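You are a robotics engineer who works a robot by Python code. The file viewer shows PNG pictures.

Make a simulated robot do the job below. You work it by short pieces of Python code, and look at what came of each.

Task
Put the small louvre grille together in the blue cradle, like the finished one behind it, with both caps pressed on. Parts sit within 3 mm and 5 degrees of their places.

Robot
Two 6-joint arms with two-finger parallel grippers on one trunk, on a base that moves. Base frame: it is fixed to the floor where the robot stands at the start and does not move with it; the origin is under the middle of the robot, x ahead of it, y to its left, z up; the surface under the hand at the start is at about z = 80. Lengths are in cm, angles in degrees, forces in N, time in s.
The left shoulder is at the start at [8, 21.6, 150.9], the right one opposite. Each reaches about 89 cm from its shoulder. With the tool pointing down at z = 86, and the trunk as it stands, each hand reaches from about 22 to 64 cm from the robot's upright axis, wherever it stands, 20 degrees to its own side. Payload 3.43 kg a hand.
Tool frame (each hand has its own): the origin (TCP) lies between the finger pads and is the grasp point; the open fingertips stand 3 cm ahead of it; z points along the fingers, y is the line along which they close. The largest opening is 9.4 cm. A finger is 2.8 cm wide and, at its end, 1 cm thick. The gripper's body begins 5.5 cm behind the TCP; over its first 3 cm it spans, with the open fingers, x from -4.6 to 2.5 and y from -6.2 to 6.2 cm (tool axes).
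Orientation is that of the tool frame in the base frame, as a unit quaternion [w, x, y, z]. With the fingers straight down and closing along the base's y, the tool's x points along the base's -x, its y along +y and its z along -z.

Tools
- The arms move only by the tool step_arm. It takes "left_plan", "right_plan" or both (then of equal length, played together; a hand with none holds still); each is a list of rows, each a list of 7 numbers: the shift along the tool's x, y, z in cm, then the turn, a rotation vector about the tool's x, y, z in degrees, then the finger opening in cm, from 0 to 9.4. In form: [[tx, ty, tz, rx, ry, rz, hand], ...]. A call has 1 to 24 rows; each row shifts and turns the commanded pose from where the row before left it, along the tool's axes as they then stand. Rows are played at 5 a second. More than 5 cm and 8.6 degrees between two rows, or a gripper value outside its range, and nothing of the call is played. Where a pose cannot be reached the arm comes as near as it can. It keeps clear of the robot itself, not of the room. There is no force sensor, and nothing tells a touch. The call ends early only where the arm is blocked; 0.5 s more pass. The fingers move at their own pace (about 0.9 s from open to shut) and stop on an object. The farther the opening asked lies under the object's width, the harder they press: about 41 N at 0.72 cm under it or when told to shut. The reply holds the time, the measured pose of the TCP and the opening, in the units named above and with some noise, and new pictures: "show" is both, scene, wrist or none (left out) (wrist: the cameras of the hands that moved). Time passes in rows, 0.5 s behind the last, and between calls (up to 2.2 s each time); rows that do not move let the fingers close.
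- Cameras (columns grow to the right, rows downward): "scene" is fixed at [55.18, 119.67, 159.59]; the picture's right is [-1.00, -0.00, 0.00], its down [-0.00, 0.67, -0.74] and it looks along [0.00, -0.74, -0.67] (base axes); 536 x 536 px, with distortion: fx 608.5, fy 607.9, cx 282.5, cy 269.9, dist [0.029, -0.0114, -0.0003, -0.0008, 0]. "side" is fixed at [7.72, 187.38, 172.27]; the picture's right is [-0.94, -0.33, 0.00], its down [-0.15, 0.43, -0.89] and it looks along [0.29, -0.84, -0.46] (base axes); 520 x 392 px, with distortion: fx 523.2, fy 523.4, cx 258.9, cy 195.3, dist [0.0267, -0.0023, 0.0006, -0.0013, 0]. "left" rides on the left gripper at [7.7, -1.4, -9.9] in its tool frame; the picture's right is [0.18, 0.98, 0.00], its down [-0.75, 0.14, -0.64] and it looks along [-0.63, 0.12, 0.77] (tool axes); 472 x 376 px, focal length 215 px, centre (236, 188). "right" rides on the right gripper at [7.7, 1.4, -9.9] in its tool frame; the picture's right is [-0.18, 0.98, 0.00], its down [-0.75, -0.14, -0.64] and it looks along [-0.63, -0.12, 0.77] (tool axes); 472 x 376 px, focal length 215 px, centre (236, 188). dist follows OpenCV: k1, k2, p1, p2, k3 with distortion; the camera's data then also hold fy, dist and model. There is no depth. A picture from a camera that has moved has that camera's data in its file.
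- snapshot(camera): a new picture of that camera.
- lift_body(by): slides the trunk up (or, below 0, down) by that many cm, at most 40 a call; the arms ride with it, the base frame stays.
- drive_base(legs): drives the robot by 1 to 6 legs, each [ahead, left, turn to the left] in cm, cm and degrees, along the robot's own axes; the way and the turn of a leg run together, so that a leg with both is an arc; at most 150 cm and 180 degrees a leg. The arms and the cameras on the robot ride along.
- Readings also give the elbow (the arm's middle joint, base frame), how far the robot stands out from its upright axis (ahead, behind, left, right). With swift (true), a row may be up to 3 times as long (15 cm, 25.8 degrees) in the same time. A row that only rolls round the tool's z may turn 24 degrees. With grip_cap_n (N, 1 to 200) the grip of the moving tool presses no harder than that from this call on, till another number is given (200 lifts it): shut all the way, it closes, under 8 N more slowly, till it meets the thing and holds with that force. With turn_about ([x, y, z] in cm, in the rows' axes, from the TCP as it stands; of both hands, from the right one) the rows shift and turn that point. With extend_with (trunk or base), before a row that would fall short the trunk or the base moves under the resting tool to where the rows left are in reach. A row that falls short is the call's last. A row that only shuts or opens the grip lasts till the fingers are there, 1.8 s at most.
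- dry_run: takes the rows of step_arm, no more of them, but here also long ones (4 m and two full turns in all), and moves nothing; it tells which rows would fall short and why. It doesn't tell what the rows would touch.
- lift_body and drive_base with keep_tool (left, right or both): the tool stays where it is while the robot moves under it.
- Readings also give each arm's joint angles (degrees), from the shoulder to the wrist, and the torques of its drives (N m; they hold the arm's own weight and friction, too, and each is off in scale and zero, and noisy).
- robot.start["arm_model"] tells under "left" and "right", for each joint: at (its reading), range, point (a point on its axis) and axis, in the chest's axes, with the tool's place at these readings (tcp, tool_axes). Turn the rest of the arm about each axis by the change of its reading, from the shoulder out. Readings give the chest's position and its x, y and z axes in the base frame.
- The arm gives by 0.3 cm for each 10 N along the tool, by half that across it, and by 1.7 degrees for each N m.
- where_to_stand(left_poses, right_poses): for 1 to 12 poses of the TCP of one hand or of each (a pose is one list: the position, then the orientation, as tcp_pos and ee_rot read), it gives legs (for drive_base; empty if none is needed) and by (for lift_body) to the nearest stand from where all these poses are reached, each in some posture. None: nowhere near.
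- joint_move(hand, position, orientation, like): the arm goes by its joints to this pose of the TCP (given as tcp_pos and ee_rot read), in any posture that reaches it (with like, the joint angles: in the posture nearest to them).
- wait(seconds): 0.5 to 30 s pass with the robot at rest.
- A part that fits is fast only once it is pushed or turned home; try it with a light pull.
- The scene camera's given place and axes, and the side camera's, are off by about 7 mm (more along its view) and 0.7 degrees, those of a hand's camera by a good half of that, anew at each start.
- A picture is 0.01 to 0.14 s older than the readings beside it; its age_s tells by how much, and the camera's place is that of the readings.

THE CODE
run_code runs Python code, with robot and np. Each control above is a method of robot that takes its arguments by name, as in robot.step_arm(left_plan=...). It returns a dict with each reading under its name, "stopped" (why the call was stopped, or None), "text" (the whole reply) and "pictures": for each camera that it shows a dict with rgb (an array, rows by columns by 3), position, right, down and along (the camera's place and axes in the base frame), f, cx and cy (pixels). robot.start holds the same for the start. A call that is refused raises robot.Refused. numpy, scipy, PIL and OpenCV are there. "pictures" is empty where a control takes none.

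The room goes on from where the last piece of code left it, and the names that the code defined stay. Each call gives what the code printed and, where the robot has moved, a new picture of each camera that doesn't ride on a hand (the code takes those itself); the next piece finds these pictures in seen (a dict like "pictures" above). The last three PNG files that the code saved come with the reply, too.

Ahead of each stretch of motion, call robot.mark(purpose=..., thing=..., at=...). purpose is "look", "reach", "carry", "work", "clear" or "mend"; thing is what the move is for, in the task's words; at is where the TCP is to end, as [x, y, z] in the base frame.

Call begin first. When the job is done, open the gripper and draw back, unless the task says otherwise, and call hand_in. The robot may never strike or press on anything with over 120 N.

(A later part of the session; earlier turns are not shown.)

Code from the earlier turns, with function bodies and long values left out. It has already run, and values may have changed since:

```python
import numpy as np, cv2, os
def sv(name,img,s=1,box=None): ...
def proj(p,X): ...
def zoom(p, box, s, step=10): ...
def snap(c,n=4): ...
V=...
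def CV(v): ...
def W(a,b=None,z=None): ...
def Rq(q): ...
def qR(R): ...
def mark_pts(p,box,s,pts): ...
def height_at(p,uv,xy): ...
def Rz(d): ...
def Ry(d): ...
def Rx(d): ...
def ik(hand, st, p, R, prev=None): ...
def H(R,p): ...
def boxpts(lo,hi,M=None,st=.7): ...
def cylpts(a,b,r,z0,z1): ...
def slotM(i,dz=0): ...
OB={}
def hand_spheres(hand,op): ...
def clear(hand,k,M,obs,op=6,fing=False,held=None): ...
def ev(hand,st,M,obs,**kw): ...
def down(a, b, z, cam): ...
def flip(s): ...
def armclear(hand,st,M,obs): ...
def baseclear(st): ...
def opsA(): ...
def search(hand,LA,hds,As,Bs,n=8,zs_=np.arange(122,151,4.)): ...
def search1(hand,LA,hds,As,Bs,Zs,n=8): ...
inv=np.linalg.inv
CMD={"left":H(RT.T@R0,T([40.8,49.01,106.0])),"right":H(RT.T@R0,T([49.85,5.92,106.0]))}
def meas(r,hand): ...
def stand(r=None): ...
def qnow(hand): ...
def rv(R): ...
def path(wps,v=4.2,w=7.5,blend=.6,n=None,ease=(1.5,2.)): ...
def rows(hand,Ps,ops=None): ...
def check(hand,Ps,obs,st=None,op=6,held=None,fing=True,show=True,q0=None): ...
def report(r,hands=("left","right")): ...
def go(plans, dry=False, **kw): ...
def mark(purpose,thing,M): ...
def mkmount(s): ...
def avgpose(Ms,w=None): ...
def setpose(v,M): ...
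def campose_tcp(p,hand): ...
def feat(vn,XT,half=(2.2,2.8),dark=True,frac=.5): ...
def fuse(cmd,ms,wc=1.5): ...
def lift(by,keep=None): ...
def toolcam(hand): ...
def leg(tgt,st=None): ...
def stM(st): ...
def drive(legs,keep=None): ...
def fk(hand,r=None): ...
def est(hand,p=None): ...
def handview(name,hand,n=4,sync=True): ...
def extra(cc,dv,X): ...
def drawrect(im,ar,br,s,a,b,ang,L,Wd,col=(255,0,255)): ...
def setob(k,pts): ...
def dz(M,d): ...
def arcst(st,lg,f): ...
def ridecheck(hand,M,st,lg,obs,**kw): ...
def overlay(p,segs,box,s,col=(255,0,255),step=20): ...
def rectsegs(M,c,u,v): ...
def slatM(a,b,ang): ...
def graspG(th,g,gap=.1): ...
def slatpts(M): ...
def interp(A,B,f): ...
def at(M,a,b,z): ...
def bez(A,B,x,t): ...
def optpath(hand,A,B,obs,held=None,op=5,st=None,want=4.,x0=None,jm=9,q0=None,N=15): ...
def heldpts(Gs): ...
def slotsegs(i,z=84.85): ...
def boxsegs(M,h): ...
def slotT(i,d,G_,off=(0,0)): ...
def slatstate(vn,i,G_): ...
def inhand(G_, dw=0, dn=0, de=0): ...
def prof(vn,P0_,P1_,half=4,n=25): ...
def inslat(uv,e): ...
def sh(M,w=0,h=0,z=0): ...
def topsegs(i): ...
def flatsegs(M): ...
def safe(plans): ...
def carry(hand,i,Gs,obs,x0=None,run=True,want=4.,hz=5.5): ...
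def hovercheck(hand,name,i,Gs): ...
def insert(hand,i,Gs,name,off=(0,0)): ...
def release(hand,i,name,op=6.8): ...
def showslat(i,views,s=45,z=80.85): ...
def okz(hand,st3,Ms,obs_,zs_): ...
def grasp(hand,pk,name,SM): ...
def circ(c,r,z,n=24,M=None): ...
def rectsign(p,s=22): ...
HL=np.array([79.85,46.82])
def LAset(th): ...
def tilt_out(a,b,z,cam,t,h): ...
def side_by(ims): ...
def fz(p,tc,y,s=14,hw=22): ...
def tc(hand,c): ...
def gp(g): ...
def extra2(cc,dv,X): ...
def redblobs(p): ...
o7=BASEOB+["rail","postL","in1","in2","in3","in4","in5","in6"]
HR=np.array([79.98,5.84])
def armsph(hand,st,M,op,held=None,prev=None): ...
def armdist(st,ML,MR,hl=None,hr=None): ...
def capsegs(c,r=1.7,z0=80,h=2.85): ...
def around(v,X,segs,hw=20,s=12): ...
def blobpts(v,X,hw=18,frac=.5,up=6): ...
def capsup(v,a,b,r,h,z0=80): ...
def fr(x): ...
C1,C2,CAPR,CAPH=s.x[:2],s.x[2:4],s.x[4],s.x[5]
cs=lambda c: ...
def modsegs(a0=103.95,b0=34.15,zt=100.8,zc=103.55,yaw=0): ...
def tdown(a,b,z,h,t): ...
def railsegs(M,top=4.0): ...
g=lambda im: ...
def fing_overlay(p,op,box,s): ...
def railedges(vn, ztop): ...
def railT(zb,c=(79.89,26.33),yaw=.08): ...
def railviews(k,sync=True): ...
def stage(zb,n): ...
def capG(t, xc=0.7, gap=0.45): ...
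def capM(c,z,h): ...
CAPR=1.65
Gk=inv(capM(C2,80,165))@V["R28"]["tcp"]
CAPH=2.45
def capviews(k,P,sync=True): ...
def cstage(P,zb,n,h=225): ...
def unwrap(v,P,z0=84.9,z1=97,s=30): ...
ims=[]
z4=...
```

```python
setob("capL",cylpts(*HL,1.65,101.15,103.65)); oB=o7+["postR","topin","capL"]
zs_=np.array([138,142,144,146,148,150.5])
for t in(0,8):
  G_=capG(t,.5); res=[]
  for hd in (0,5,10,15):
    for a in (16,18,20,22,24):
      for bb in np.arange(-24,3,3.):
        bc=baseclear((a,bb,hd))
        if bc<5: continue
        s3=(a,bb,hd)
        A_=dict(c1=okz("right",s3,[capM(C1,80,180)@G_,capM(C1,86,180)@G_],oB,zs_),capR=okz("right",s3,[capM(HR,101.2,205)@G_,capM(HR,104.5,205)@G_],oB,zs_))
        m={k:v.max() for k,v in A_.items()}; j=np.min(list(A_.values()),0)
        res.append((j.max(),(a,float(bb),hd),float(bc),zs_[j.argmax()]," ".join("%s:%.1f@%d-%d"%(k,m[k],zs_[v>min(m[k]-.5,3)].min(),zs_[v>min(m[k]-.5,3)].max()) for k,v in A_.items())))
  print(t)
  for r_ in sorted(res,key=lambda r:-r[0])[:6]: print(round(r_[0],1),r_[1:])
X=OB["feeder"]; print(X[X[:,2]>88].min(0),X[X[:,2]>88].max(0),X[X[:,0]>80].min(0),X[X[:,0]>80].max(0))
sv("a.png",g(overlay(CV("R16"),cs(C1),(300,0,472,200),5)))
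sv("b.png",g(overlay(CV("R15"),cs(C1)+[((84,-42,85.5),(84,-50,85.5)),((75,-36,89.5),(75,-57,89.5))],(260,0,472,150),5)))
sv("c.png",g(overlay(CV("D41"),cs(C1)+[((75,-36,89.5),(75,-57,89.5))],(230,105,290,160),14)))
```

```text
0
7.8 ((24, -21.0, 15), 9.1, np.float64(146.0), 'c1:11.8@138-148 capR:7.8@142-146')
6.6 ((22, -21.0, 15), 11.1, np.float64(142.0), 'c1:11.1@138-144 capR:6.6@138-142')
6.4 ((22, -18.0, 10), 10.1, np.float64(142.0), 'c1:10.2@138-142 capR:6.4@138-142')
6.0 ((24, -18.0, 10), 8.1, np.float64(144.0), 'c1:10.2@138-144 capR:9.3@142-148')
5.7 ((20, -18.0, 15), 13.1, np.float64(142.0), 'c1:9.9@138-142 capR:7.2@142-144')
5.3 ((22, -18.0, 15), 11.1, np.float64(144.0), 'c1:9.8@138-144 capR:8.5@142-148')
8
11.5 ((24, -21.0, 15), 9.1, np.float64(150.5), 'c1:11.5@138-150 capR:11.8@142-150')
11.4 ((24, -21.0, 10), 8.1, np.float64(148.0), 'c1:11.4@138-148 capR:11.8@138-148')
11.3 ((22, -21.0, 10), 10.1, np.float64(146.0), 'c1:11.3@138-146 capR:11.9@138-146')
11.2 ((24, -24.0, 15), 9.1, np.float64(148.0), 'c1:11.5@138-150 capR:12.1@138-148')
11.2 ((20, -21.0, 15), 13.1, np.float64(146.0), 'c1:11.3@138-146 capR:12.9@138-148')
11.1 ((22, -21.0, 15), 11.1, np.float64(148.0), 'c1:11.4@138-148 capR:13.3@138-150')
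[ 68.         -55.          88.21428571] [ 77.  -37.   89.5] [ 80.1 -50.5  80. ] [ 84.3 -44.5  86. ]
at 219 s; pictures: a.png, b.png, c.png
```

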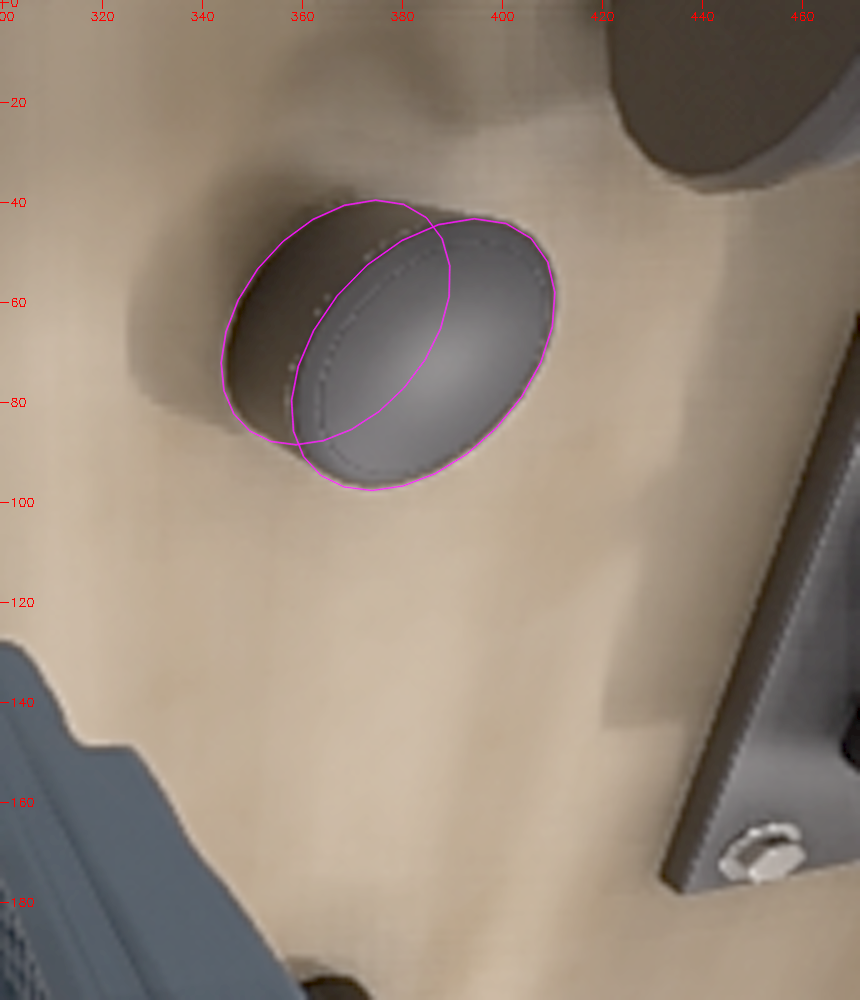

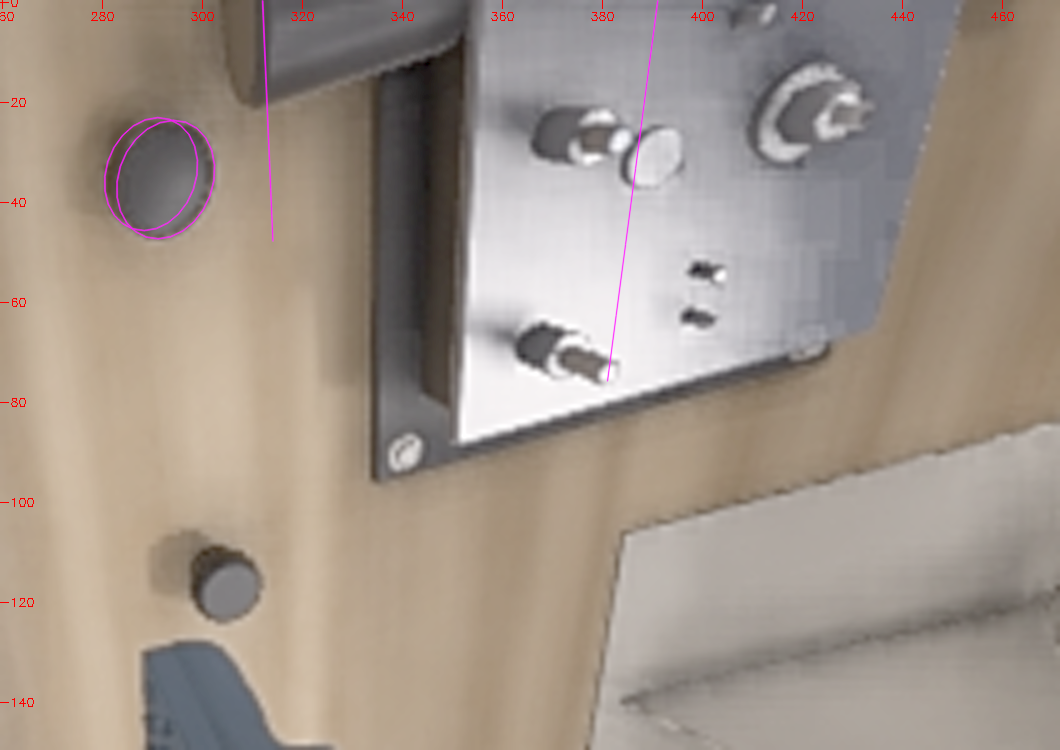

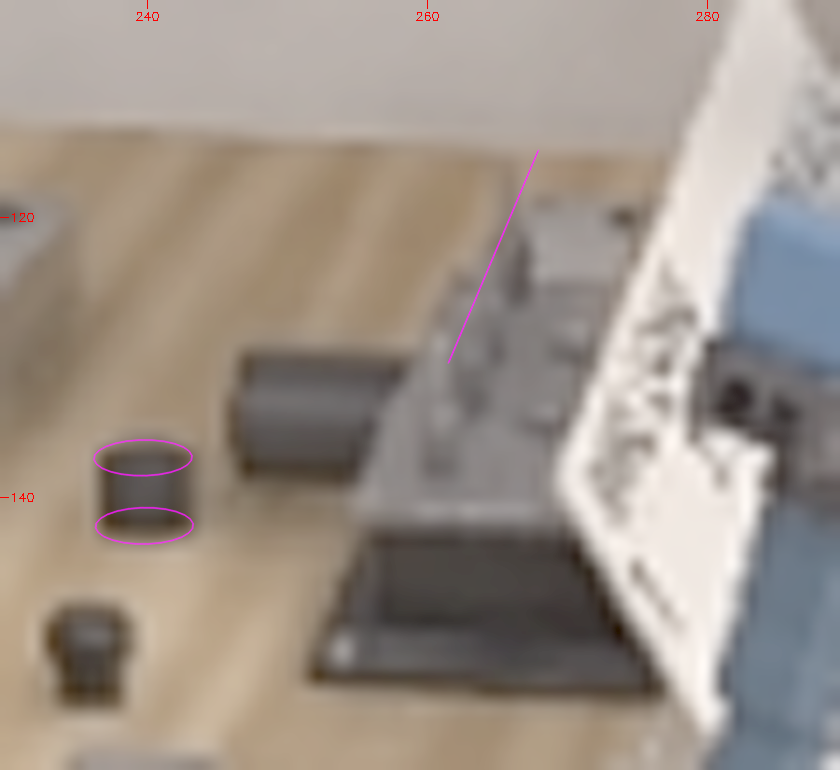

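```python
Gc1=capG(9,.6); pc1=capM(C1,80,198)@Gc1
S6=(23,-20,15); st=stand()
for M in(pc1,dz(pc1,3.3),capM(HR,101.2,215)@Gc1,capM(HR,104.2,215)@Gc1): print(ev("right",S6+(150.45,),M,[o for o in oB if o not in("postR","topin")],op=5))
A0=capM((79.80,46.77),101.2,225)@Gk; U=dz(A0,6.8); U[:2,3]+=[-1.2,-1.2]
lg=leg(S6); print(lg); ridecheck("right",U,st,lg,oB,op=5.2); ridecheck("left",CMD["left"],st,lg,oB,op=5.3)
Ps=path([A0,dz(A0,2.6),U],v=2.6,blend=.4,ease=(1,1.5)); pl={"right":([A0,A0]+Ps,[0]+[5.2]*(len(Ps)+1))}; safe(pl)
mark("clear","cap",U); r=go(pl)
p=handview("R36","right"); V["S136"]=dict(snap("scene",6),cam="scene"); V["D136"]=dict(snap("side",6),cam="side")
sg=capsegs(HL,CAPR,101.15,2.45)+railsegs(H(Rz(.1),[79.9,26.33,97.15]))[:4]
sv("a.png",side_by([around("R36",(*HL,102.4),sg,45,7),around("S136",(*HL,102.4),sg,26,12)]))
sv("b.png",side_by([around("D136",(*HL,102.4),sg,18,17),around("D136",(103.95,54.65,102.4),modsegs(zt=101.15,zc=103.6),18,17)]))
```

```text
{'q': array([ 23.,  28.,  38.,   5., -58., -28.]), 'D': np.float64(66.8), 'marg': 36, 'cl': (2.3, 'feeder', 'cam'), 'el': array([ 56., -41., 120.])}
{'q': array([ 23.,  24.,  51.,   4., -67., -27.]), 'D': np.float64(64.5), 'marg': 48, 'cl': (5.6, 'feeder', 'cam'), 'el': array([ 54., -41., 119.])}
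{'q': array([-31.,  43.,  51.,  -2., -85.,  11.]), 'D': np.float64(64.6), 'marg': 30, 'cl': (8.4, 'sign', 'cam'), 'el': array([ 55., -19., 127.])}
{'q': array([-31.,  43.,  56.,  -2., -91.,  11.]), 'D': np.float64(63.5), 'marg': 24, 'cl': (11.0, 'sign', 'cam'), 'el': array([ 55., -19., 127.])}
[-4.7, -37.3, -0.1]
right ride (5.5, 'capL', 'fing', np.float64(0.0)) ends [ 83.3   7.7 111.7] base 10.1
left ride (21.6, 'sign', 'fing', np.float64(1.0)) ends [ 59.1  36.5 120.1] base 10.1
right T [ 78.23  45.14 111.41] meas-cmd [ 0.11  0.05 -0.33] [-0.26  0.27  0.43] grip 5.23 q [-29.7  40.4  65.3   0.  -82.1  -0.4]
t 221.5 stand [ 17.9   17.41  15.08 150.44]
right est [ 78.22  45.16 111.47] spread [[0.01, -0.02, -0.06], [0.06, -0.0, 0.05], [-0.1, 0.03, 0.02]] [[-0.04, -0.01, 0.07], [0.04, 0.04, -0.11], [0.01, -0.03, 0.06]]
R36 est-cmd [ 0.1   0.07 -0.27] [-0.22  0.28  0.35]
at 221 s; pictures: scene, side, a.png, b.png
```

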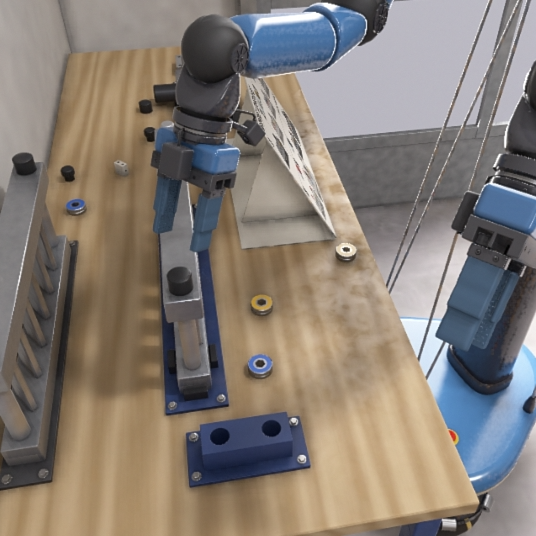

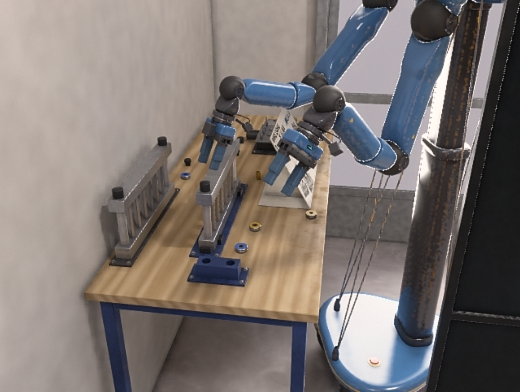

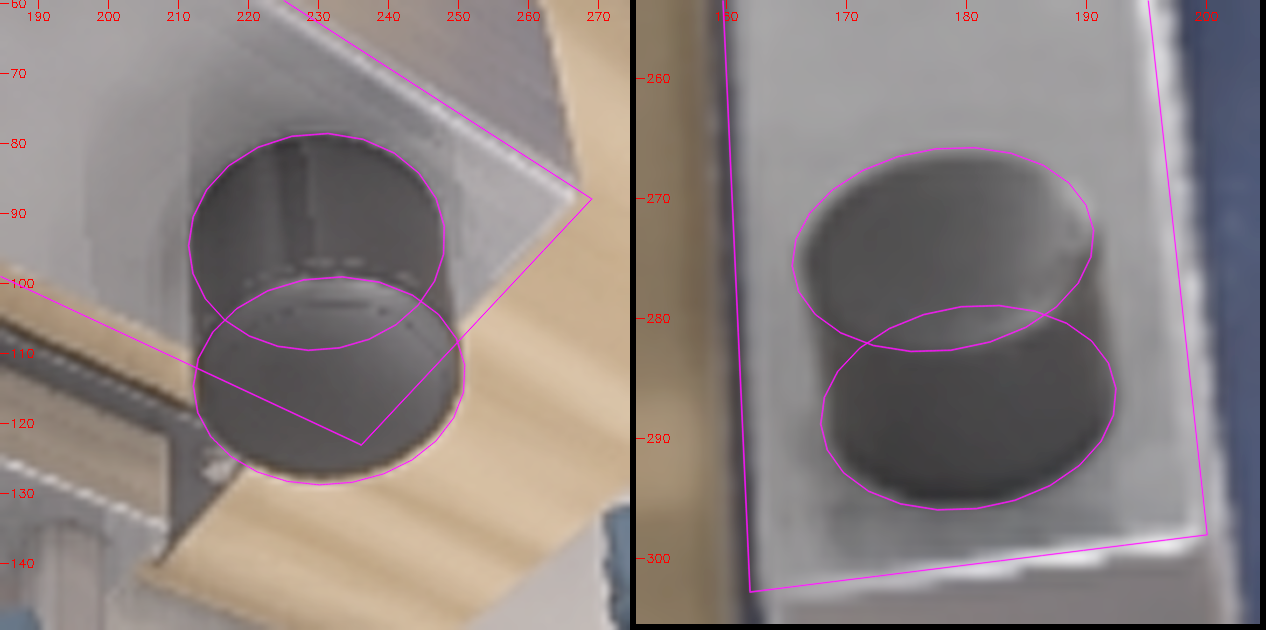

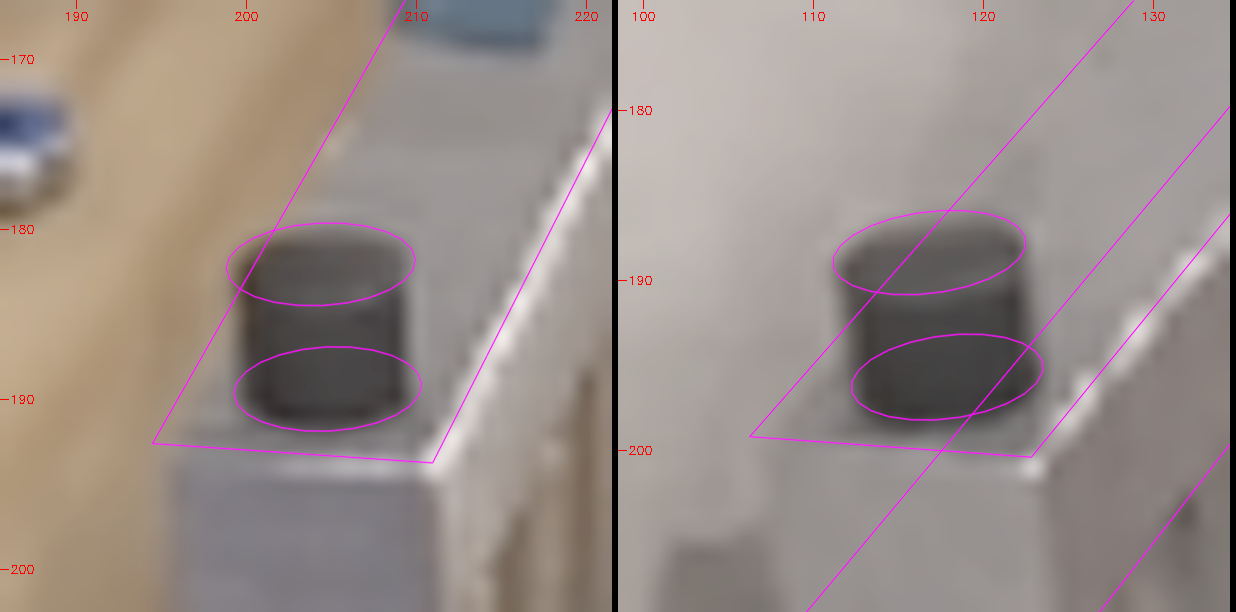

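```python
S6=(23.7,-21,15); st=stand(); lg=leg(S6); print(lg); ridecheck("right",CMD["right"],st,lg,oB,op=5.2)
mark("reach","second cap",pc1); r=drive([lg])
p=handview("R37","right")
sv("a.png",around("R37",(*HR,102),circ(HR,1.2,103.2)+circ(HR,1.2,101.15)+railsegs(H(Rz(.1),[79.9,26.33,97.15]))[:4],45,9))
h1=dz(pc1,3.3); pre=dz(pc1,8)
Ms=optpath("right",CMD["right"],pre,oB+["cap1"],op=5.0,want=5.5,q0=qnow("right"),x0=[0,-4,6,0,-4,8]+[0]*6,N=17,jm=8)
Ps=path(Ms+[h1],v=4.3,w=8,blend=.45,ease=(1.5,3))
check("right",Ps,oB+["cap1"],op=5.0)
go({"right":(Ps+path([h1,pc1],n=3),5.0)},dry=True)
```

```text
[-4.4, -38.6, -0.1]
right ride (5.2, 'capL', 'fing', np.float64(0.0)) ends [ 84.    6.6 111.5] base 9.4
left T [ 59.56  35.81 119.93] meas-cmd [0. 0. 0.] [0. 0. 0.] grip 5.29 q [ 30.    9.9 126.4  -0.3 -96.1 -95.1]
right T [ 83.93   6.76 111.48] meas-cmd [0. 0. 0.] [0. 0. 0.] grip 5.23 q [-29.7  40.5  65.2   0.  -82.2  -0.4]
t 224.3 stand [ 23.46 -20.73  14.85 150.38]
[26.9, -16.31, 25.5] [69.4, 37.1, 51.1, 36.6]
right est [ 83.9    6.72 111.48] spread [[0.03, 0.04, -0.0], [0.04, -0.06, 0.05], [-0.09, 0.02, -0.06]] [[0.04, 0.0, -0.01], [-0.02, -0.03, 0.0], [-0.02, 0.03, 0.01]]
R37 est-cmd [-0.03 -0.04  0.  ] [-0.04 -0.    0.01]
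opt [ 3.1  1.   8.9  0.7  0.1 -1.9 -1.2 -0.1  0.6 -0.   0.5 -0.3] 37.4
0 [ 84.2   5.4 111.6] [-28.  39.  67.   0. -84.  -1.] (5.4, 'postR', 'fing')
1 [ 85.    1.7 111.5] [-25.  37.  73.   1. -87.  -2.] (5.4, 'postR', 'fing')
2 [ 85.6  -2.3 110.9] [-22.  34.  77.   2. -90.  -3.] (6.7, 'postR', 'fing')
3 [ 86.   -6.1 109.8] [-18.  31.  80.   3. -91.  -4.] (8.9, 'topin', 'fing')
4 [ 86.4  -9.9 108.3] [-15.  28.  82.   4. -92.  -5.] (8.7, 'sign', 'fore')
5 [ 86.6 -13.6 106.6] [-11.  26.  83.   4. -92.  -7.] (7.9, 'sign', 'fore')
6 [ 86.7 -17.2 104.7] [ -8.  23.  84.   4. -91.  -9.] (7.4, 'sign', 'fore')
7 [ 86.8 -20.8 102.8] [ -4.  21.  83.   4. -90. -11.] (7.0, 'sign', 'fore')
8 [ 86.8 -24.4 100.8] [ -0.  20.  82.   4. -89. -13.] (7.0, 'sign', 'fore')
9 [ 86.8 -27.9  98.8] [  4.  19.  81.   4. -87. -15.] (7.3, 'sign', 'fore')
10 [ 86.8 -31.5  96.9] [  8.  18.  78.   4. -85. -17.] (7.9, 'sign', 'fore')
11 [ 86.7 -35.2  95.1] [ 12.  18.  76.   4. -83. -20.] (8.8, 'small', 'fing')
12 [ 86.7 -38.9  93.5] [ 16.  18.  72.   4. -81. -22.] (5.8, 'feeder', 'fing')
13 [ 86.7 -42.5  91.9] [ 20.  19.  68.   4. -79. -24.] (4.0, 'feeder', 'fing')
14 [ 86.7 -44.   89.6] [ 21.  21.  61.   4. -74. -26.] (2.5, 'feeder', 'fing')
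15 [ 86.7 -44.1  87.6] [ 22.  22.  56.   4. -70. -26.] (2.2, 'feeder', 'fing')
16 [ 86.7 -44.2  86.9] [ 22.  23.  53.   4. -68. -26.] (1.9, 'feeder', 'fing')
right rows 17 clear (1.9, 'feeder', 'fing', 16) joint margin 23 maxD 64.1 max dq 6
every row is in reach
at 224 s; pictures: scene, side, a.png
```

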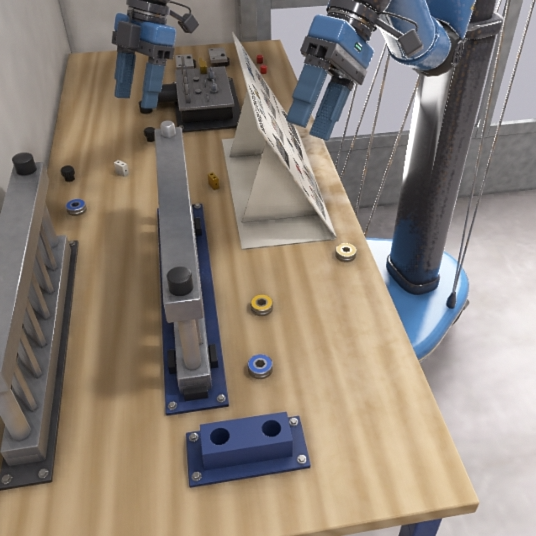

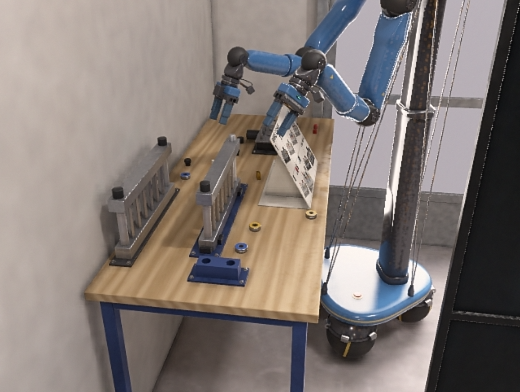

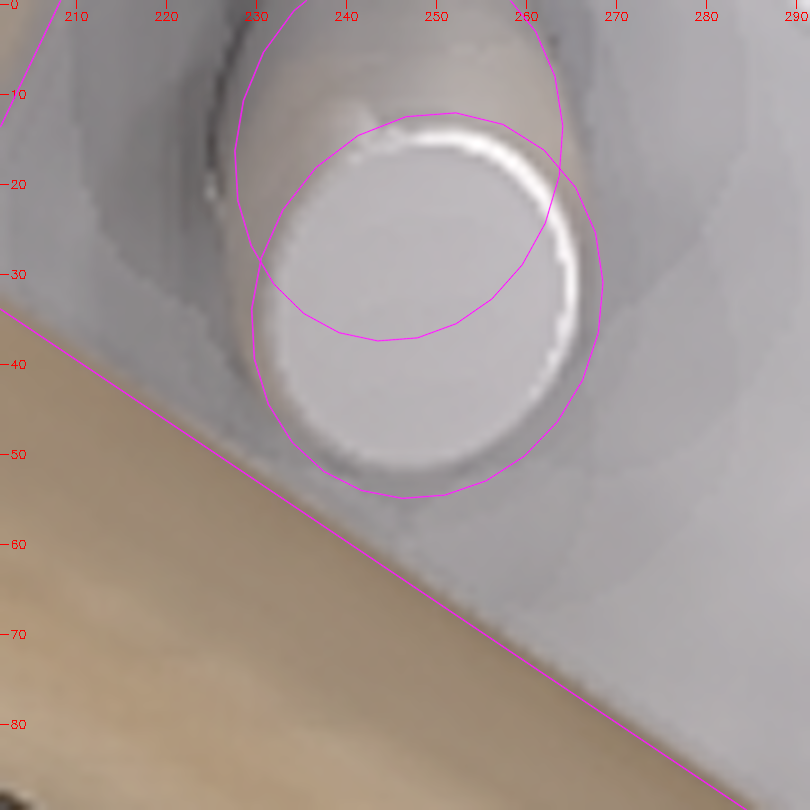

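```python
r=go({"right":(Ps,5.0)}); print(r["right_joint torques"])
p=handview("R38","right")
u=proj(p,W(np.r_[C1,81.2])).astype(int)
sv("a.png",g(overlay(p,cs(C1),(u[0]-90,max(u[1]-70,0),u[0]+90,u[1]+90),6)))
V["S138"]=dict(snap("scene",4),cam="scene"); sv("b.png",g(overlay(CV("S138"),cs(C1),(110,20,220,130),9)))
```

```text
right T [ 86.78 -44.07  86.83] meas-cmd [ 0.06  0.08 -0.1 ] [-0.05  0.24 -0.16] grip 5.04 q [ 21.2  22.4  53.6   4.  -68.1 -25.5]
t 228.7 stand [ 23.61 -20.93  14.84 150.49]
[0.38, 18.16, -0.11, 4.71, -0.02, 0.22, 0.0]
right est [ 86.74 -44.    86.89] spread [[0.04, -0.07, -0.06], [0.01, 0.05, 0.08], [-0.08, 0.03, -0.02]] [[-0.09, 0.0, -0.01], [0.08, -0.02, -0.03], [0.01, 0.03, 0.06]]
R38 est-cmd [ 0.02  0.15 -0.04] [ 0.04  0.23 -0.15]
at 229 s; pictures: scene, side, a.png, b.png
```

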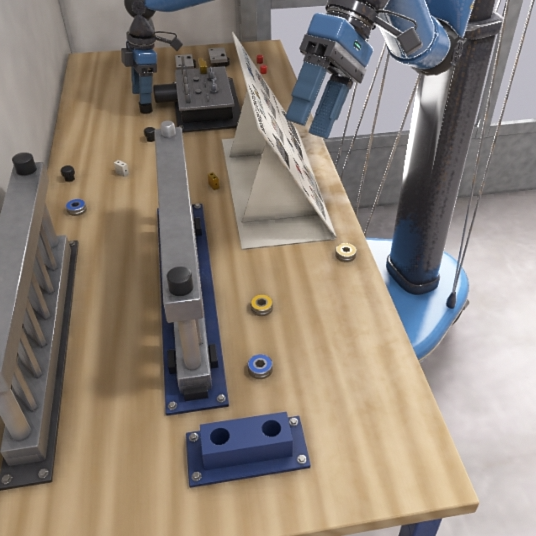

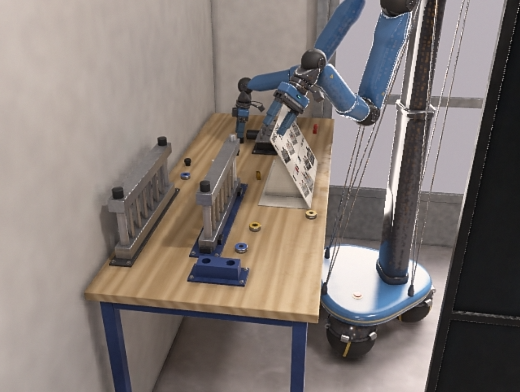

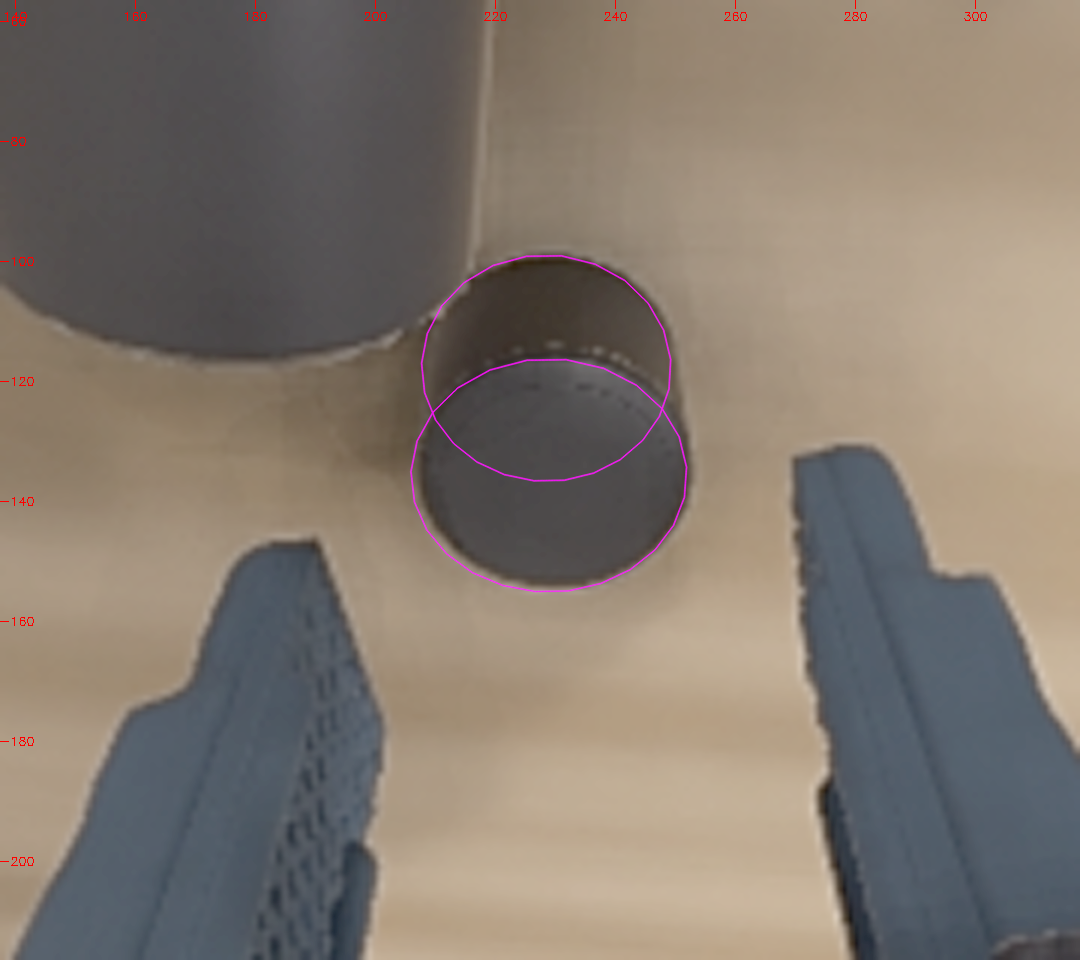

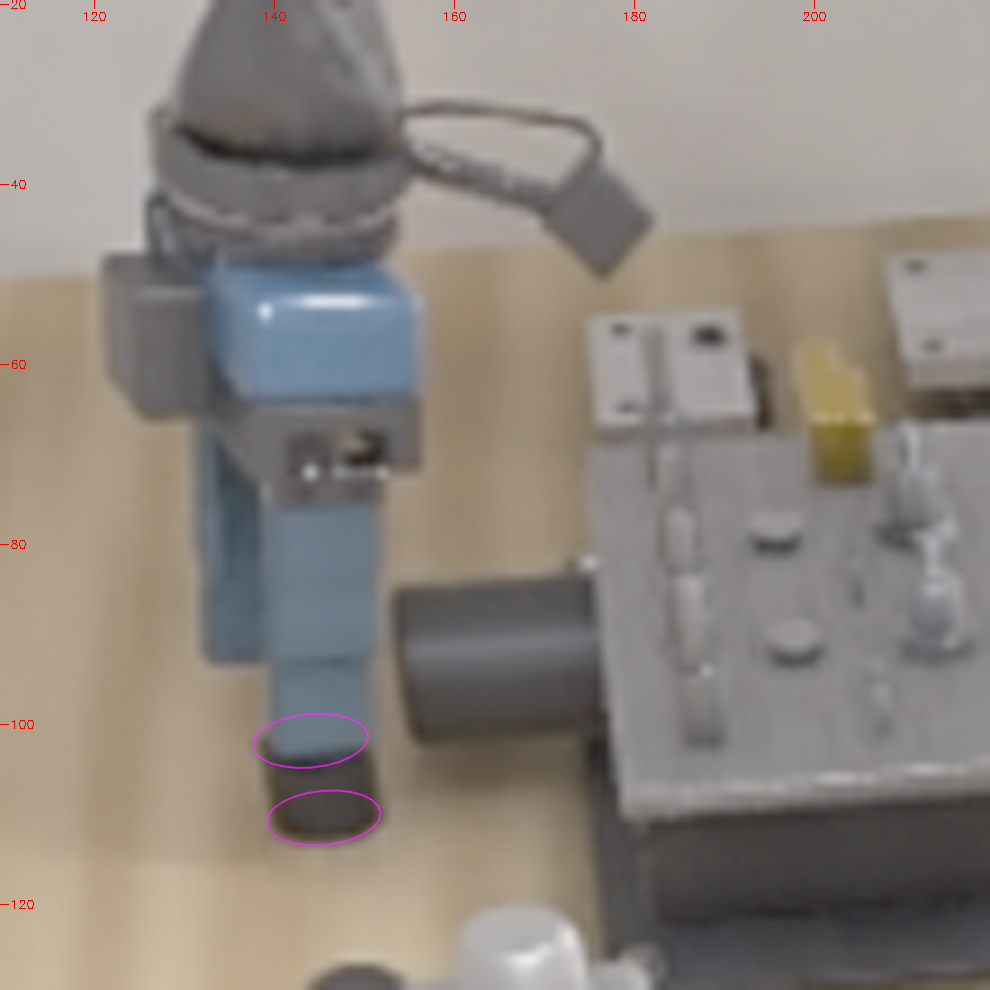

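```python
C1=C1+np.array([-.03,.04]); pc1=capM(C1,80,198)@Gc1
Ps=path([CMD["right"],pc1],n=3,ease=(.5,2)); pl={"right":(Ps+[pc1],[5.0,5.0,4.5,0])}; safe(pl)
r=go(pl); print(r["right_joint torques"])
p=handview("R39","right"); Gk=inv(capM(C1,80,198))@V["R39"]["tcp"]; print(Gk.round(3))
Gk[1,3]=0; M=V["R39"]["tcp"]@inv(Gk)
sv("a.png",g(overlay(p,circ((0,0),CAPR,0,M=M)+circ((0,0),CAPR,CAPH,M=M),(170,100,300,210),9)))
cappts=(np.c_[cylpts(0,0,1.65,0,2.45),np.ones(len(cylpts(0,0,1.65,0,2.45)))]@inv(Gk).T)[::3,:3]
A=CMD["right"].copy(); HRt=np.array([79.95,5.78]); hvc=capM(HRt,104.0,215)@Gk
Ms=optpath("right",dz(A,6),dz(hvc,2.0),oB,held=cappts,op=3.2,want=5.5,q0=qnow("right"),x0=[0,0,4,1,-2,9]+[0]*6,N=17,jm=8)
Ps=path([A]+Ms+[hvc],v=4.3,w=8,blend=.4,ease=(1.5,3))
check("right",Ps,oB,op=3.2,held=cappts)
go({"right":(Ps+path([hvc,dz(hvc,-4.3)],n=3),0)},dry=True)
```

```text
right T [ 86.7  -44.4   83.65] meas-cmd [ 0.01 -0.29  0.02] [-0.02 -0.11 -0.14] grip 3.14 q [ 21.5  25.9  41.5   4.4 -59.1 -26.6]
t 230.2 stand [ 23.6  -20.93  14.84 150.5 ]
[0.49, 17.73, 0.06, 4.07, 0.07, 0.1, -0.01]
right est [ 86.73 -44.28  83.71] spread [[-0.03, -0.12, -0.06], [0.06, 0.07, 0.08], [-0.04, 0.07, -0.03]] [[-0.03, 0.11, -0.06], [0.02, -0.13, 0.04], [0.02, 0.03, 0.03]]
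R39 est-cmd [ 0.04 -0.17  0.08] [ 0.   -0.22 -0.08]
[[ 0.987 -0.001 -0.16  -0.109]
 [-0.001 -1.     0.001  0.174]
 [-0.16  -0.001 -0.987  3.709]
 [ 0.     0.     0.     1.   ]]
opt [ 1.   0.8 -2.8  1.1 -2.4 11.7 -0.1  0.5 -0.1 -0.4  1.2 -0.2] 37.0
0 [ 86.7 -44.3  85.1] [ 22.  24.  47.   4. -63. -26.] (0.8, 'feeder', 'held')
1 [ 86.7 -44.   88.6] [ 21.  21.  59.   4. -72. -25.] (0.8, 'feeder', 'held')
2 [ 86.5 -41.3  90.6] [ 18.  19.  65.   3. -76. -23.] (2.7, 'feeder', 'held')
3 [ 86.2 -37.5  92.1] [ 13.  18.  70.   3. -79. -19.] (5.8, 'feeder', 'fing')
4 [ 85.8 -33.9  93.9] [  9.  18.  74.   2. -83. -16.] (7.0, 'small', 'held')
5 [ 85.5 -30.5  96. ] [  5.  18.  77.   2. -87. -13.] (7.0, 'sign', 'fore')
6 [ 85.1 -27.1  98.2] [  1.  19.  80.   2. -91. -10.] (6.6, 'sign', 'fore')
7 [ 84.7 -23.8 100.4] [ -3.  20.  82.   1. -94.  -7.] (6.6, 'sign', 'fore')
8 [ 84.2 -20.4 102.7] [ -7.  22.  84.   1. -97.  -4.] (7.0, 'sign', 'fore')
9 [ 83.7 -17.  104.8] [ -11.   24.   84.    1. -100.   -2.] (7.6, 'sign', 'fore')
10 [ 83.2 -13.5 106.7] [ -15.   26.   84.    0. -102.    1.] (8.5, 'sign', 'fore')
11 [ 82.7  -9.9 108.4] [ -18.   29.   82.   -0. -103.    3.] (9.3, 'sign', 'fore')
12 [ 82.   -6.1 109.6] [ -22.   32.   79.   -0. -103.    5.] (8.5, 'postR', 'fing')
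13 [ 81.4  -2.1 110.3] [ -26.   36.   74.   -1. -101.    8.] (5.7, 'postR', 'fing')
14 [ 80.7   1.8 110.3] [-29.  39.  67.  -1. -98.  10.] (3.5, 'postR', 'held')
15 [ 80.2   4.8 109.5] [-31.  42.  60.  -2. -94.  11.] (2.4, 'postR', 'held')
16 [ 80.1   5.7 108.3] [-32.  43.  56.  -2. -91.  12.] (1.2, 'postR', 'held')
17 [ 80.    5.8 107.7] [-32.  44.  55.  -2. -90.  12.] (0.7, 'postR', 'held')
right rows 18 clear (0.7, 'postR', 'held', 17) joint margin 12 maxD 65.3 max dq 12
every row is in reach
at 230 s; pictures: scene, side, a.png
```

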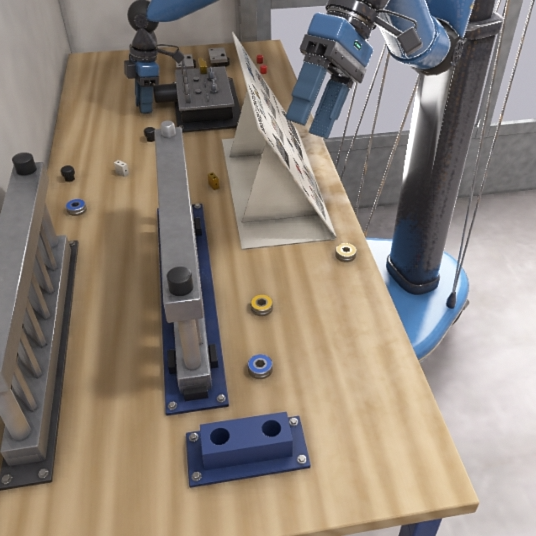

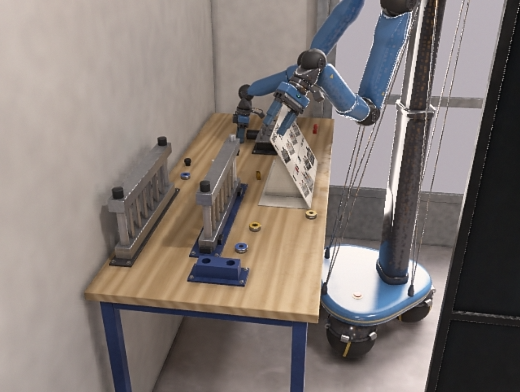

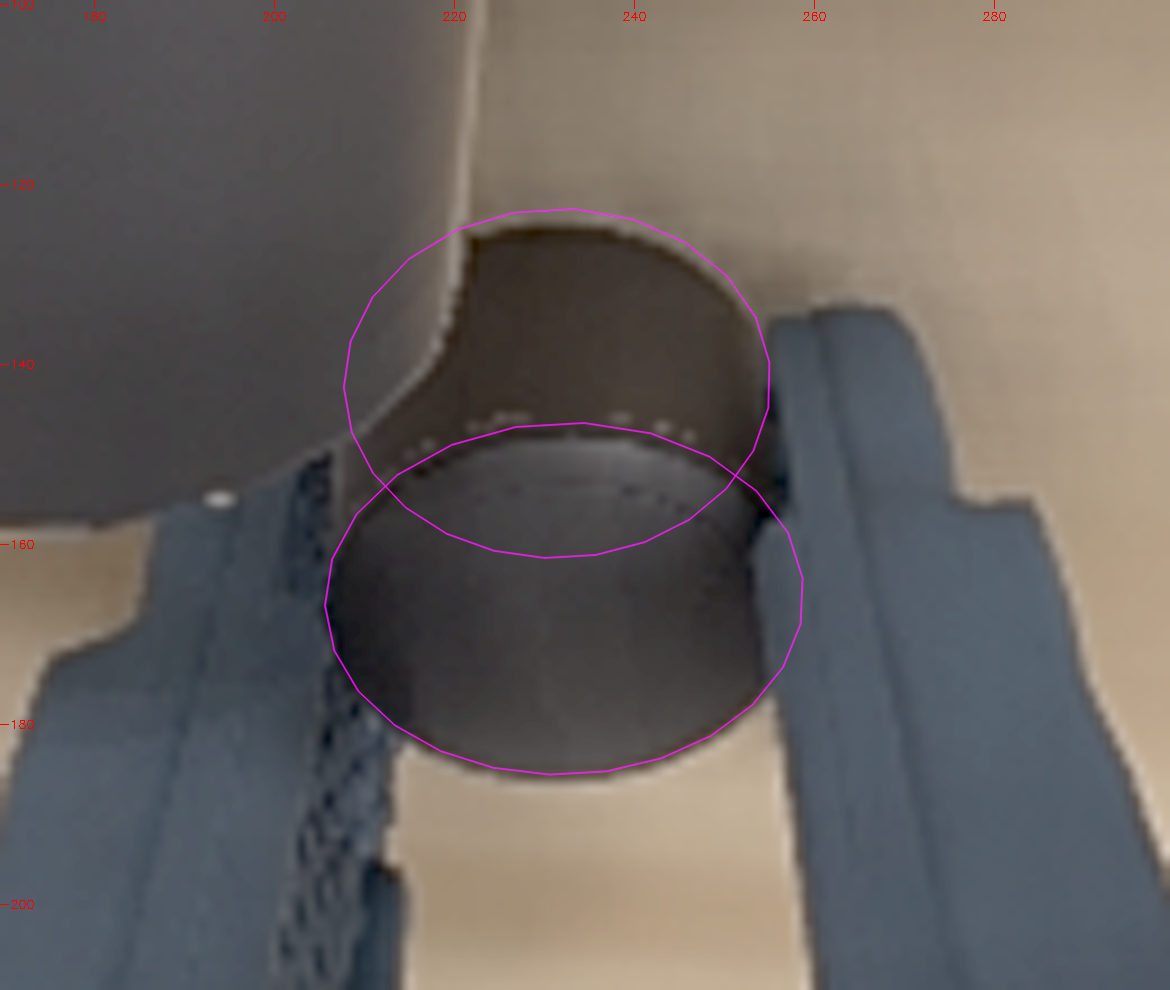

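```python
Gk[2,3]-=.04; Gk[0,3]+=.04
hvc=capM(HRt,104.0,215)@Gk
Ps=path([A]+Ms+[hvc],v=4.3,w=8,blend=.4,ease=(1.5,3)); safe({"right":(Ps,0)})
mark("carry","second cap",capM(HRt,101.2,215)@Gk)
r=go({"right":(Ps,0)}); print(r["right_joint torques"])
M=capviews(40,HRt)
```

```text
right T [ 79.64   5.76 107.66] meas-cmd [-0.37 -0.06 -0.01] [0.02 0.15 0.05] grip 3.14 q [-32.6  43.   56.3  -2.1 -90.3  12.3]
t 234.2 stand [ 23.63 -20.94  14.83 150.5 ]
[0.42, 25.4, -0.14, 4.99, -0.01, 0.24, -0.05]
right est [ 79.72   5.78 107.76] spread [[-0.08, -0.02, -0.1], [0.08, -0.01, 0.09], [0.01, 0.04, 0.02]] [[0.03, 0.07, 0.05], [-0.02, 0.01, -0.06], [-0.0, -0.13, 0.02]]
R40 est-cmd [-0.28 -0.04  0.09] [-0.01  0.08  0.  ]
cap base [ 79.66   5.74 104.09] axis [0.08 0.01]
at 234 s; pictures: scene, side, a.png, b.png
```

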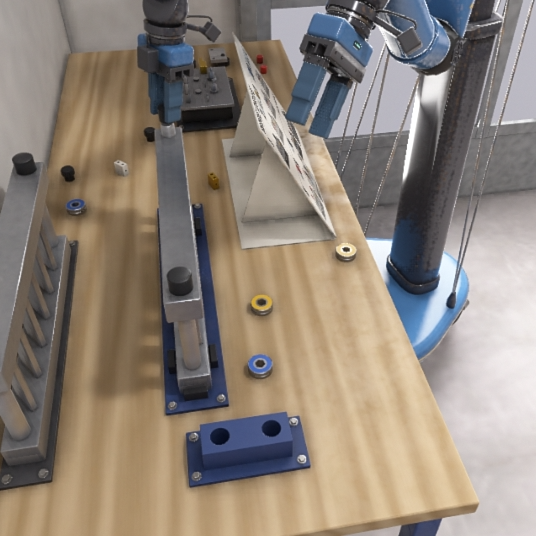

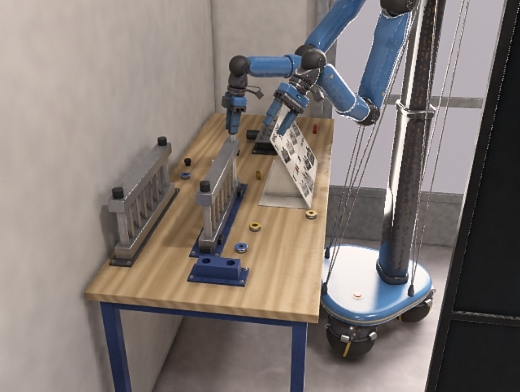

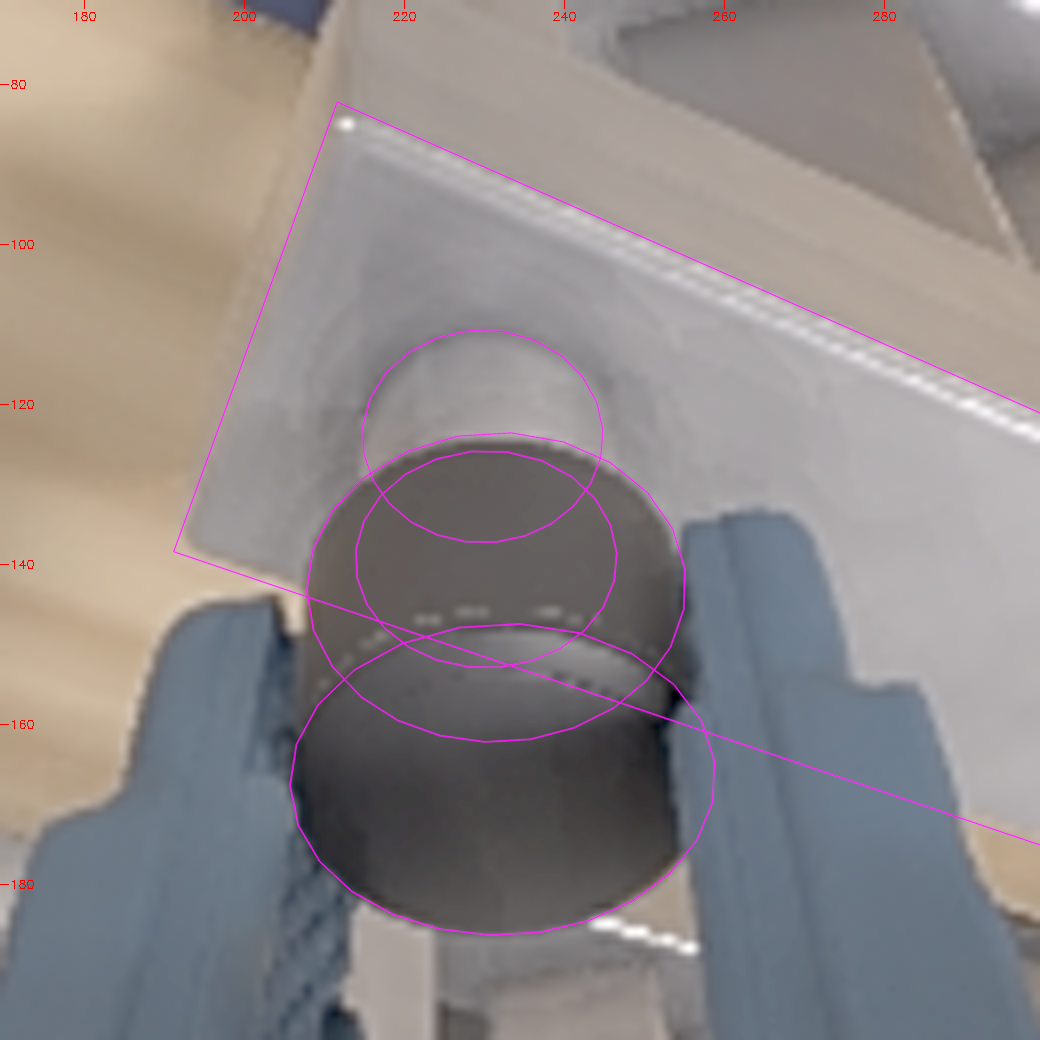

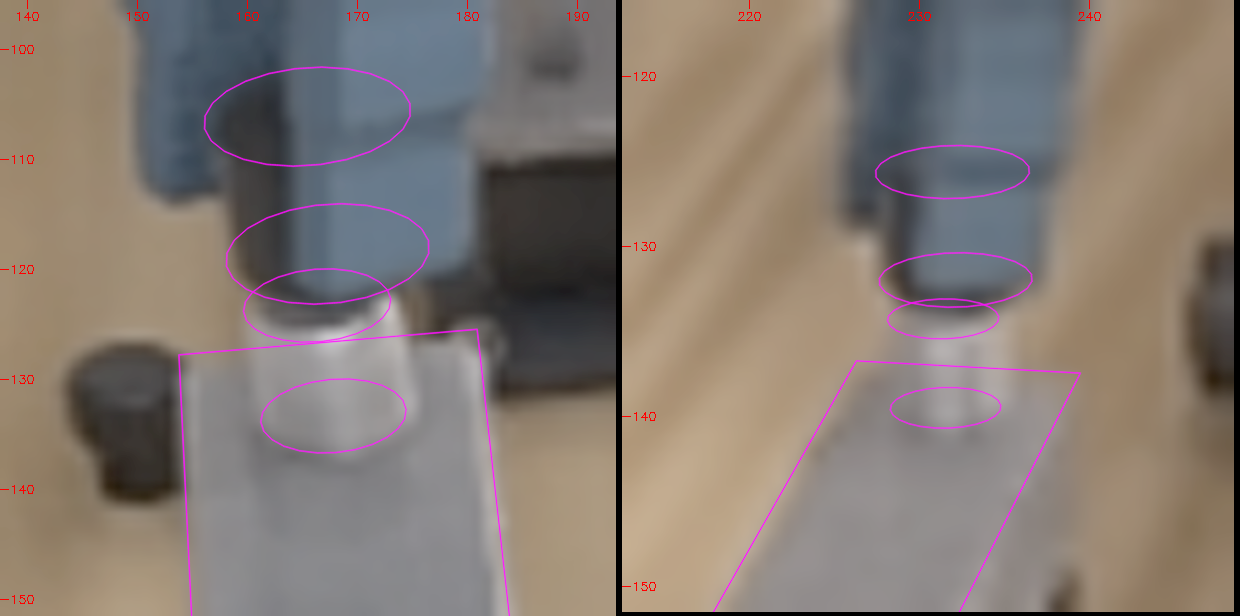

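```python
PR_=(79.90,5.76)
B0=capM(PR_,103.6,215)@Gk; B=capM(PR_,102.5,215)@Gk
r=go({"right":([B0,interp(B0,B,.35),interp(B0,B,.8),B],0)}); E=est("right"); M=E@inv(Gk); print(r["right_joint torques"],M[:3,3].round(2))
if M[2,3]<102.75:
    mark("work","second cap",capM(HRt,101.2,215)@Gk)
    z2,t2=cstage(PR_,101.2,3,215)
    if z2<101.5: z3,t3=cstage((PR_[0]-.08,PR_[1]-.08),99.7,3,215); print("force ~",round((25.4-t3)/.64,1))
M=capviews(41,HRt,sync=False)
```

```text
right T [ 80.15   5.87 105.98] meas-cmd [ 0.19  0.07 -0.19] [-0.06  0.02 -0.07] grip 3.14 q [-32.4  43.7  52.   -2.  -86.8  12.2]
t 235.4 stand [ 23.62 -20.92  14.84 150.49]
right est [ 80.15   5.87 106.09] spread [[-0.0, -0.0, -0.11], [0.08, -0.03, 0.11], [-0.1, 0.05, 0.0]] [[-0.03, 0.0, -0.02], [0.04, -0.04, -0.06], [-0.02, 0.06, 0.11]]
[0.25, 26.91, -0.07, 4.66, -0.09, 0.27, -0.01] [ 80.09   5.83 102.42]
right T [ 80.13   5.94 104.68] meas-cmd [ 0.17  0.14 -0.19] [-0.06  0.02 -0.07] grip 3.14 q [-32.4  44.   49.1  -2.  -84.1  12.4]
t 236.2 stand [ 23.62 -20.91  14.84 150.5 ]
right est [ 80.12   5.96 104.79] spread [[0.01, -0.02, -0.11], [0.0, -0.01, 0.1], [-0.01, 0.04, 0.01]] [[-0.07, 0.04, -0.03], [0.06, -0.06, 0.02], [0.02, 0.04, 0.01]]
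101.2 [0.85, 25.26, -0.15, 4.52, -0.01, 0.25, -0.09] cap base [ 80.07   5.92 101.12] lag [ 0.17  0.16 -0.08] [ 0.01 -0.02 -0.04]
right T [ 79.98   5.88 104.73] meas-cmd [0.1  0.16 1.36] [ 0.34 -0.25  0.05] grip 3.14 q [-32.3  44.2  48.3  -1.8 -83.2  12.3]
t 237.0 stand [ 23.21 -21.09  14.83 150.47]
right est [ 79.99   5.92 104.79] spread [[-0.02, -0.04, -0.06], [0.03, -0.01, 0.08], [-0.01, 0.07, -0.03]] [[-0.08, -0.06, 0.05], [0.04, 0.09, -0.05], [0.05, -0.04, -0.01]]
99.7 [0.44, 5.27, -0.01, -1.25, -0.05, -0.02, -0.01] cap base [ 79.95   5.9  101.12] lag [0.12 0.2  1.42] [ 0.42 -0.18  0.  ]
force ~ 31.5
right est [ 79.99   5.92 104.79] spread [[-0.02, -0.04, -0.06], [0.03, -0.01, 0.08], [-0.01, 0.07, -0.03]] [[-0.08, -0.06, 0.05], [0.04, 0.09, -0.05], [0.05, -0.04, -0.01]]
R41 est-cmd [0.12 0.2  1.42] [ 0.42 -0.18  0.  ]
cap base [ 79.95   5.9  101.12] axis [-0.18 -0.42]
at 237 s; pictures: scene, side, a.png, b.png
```

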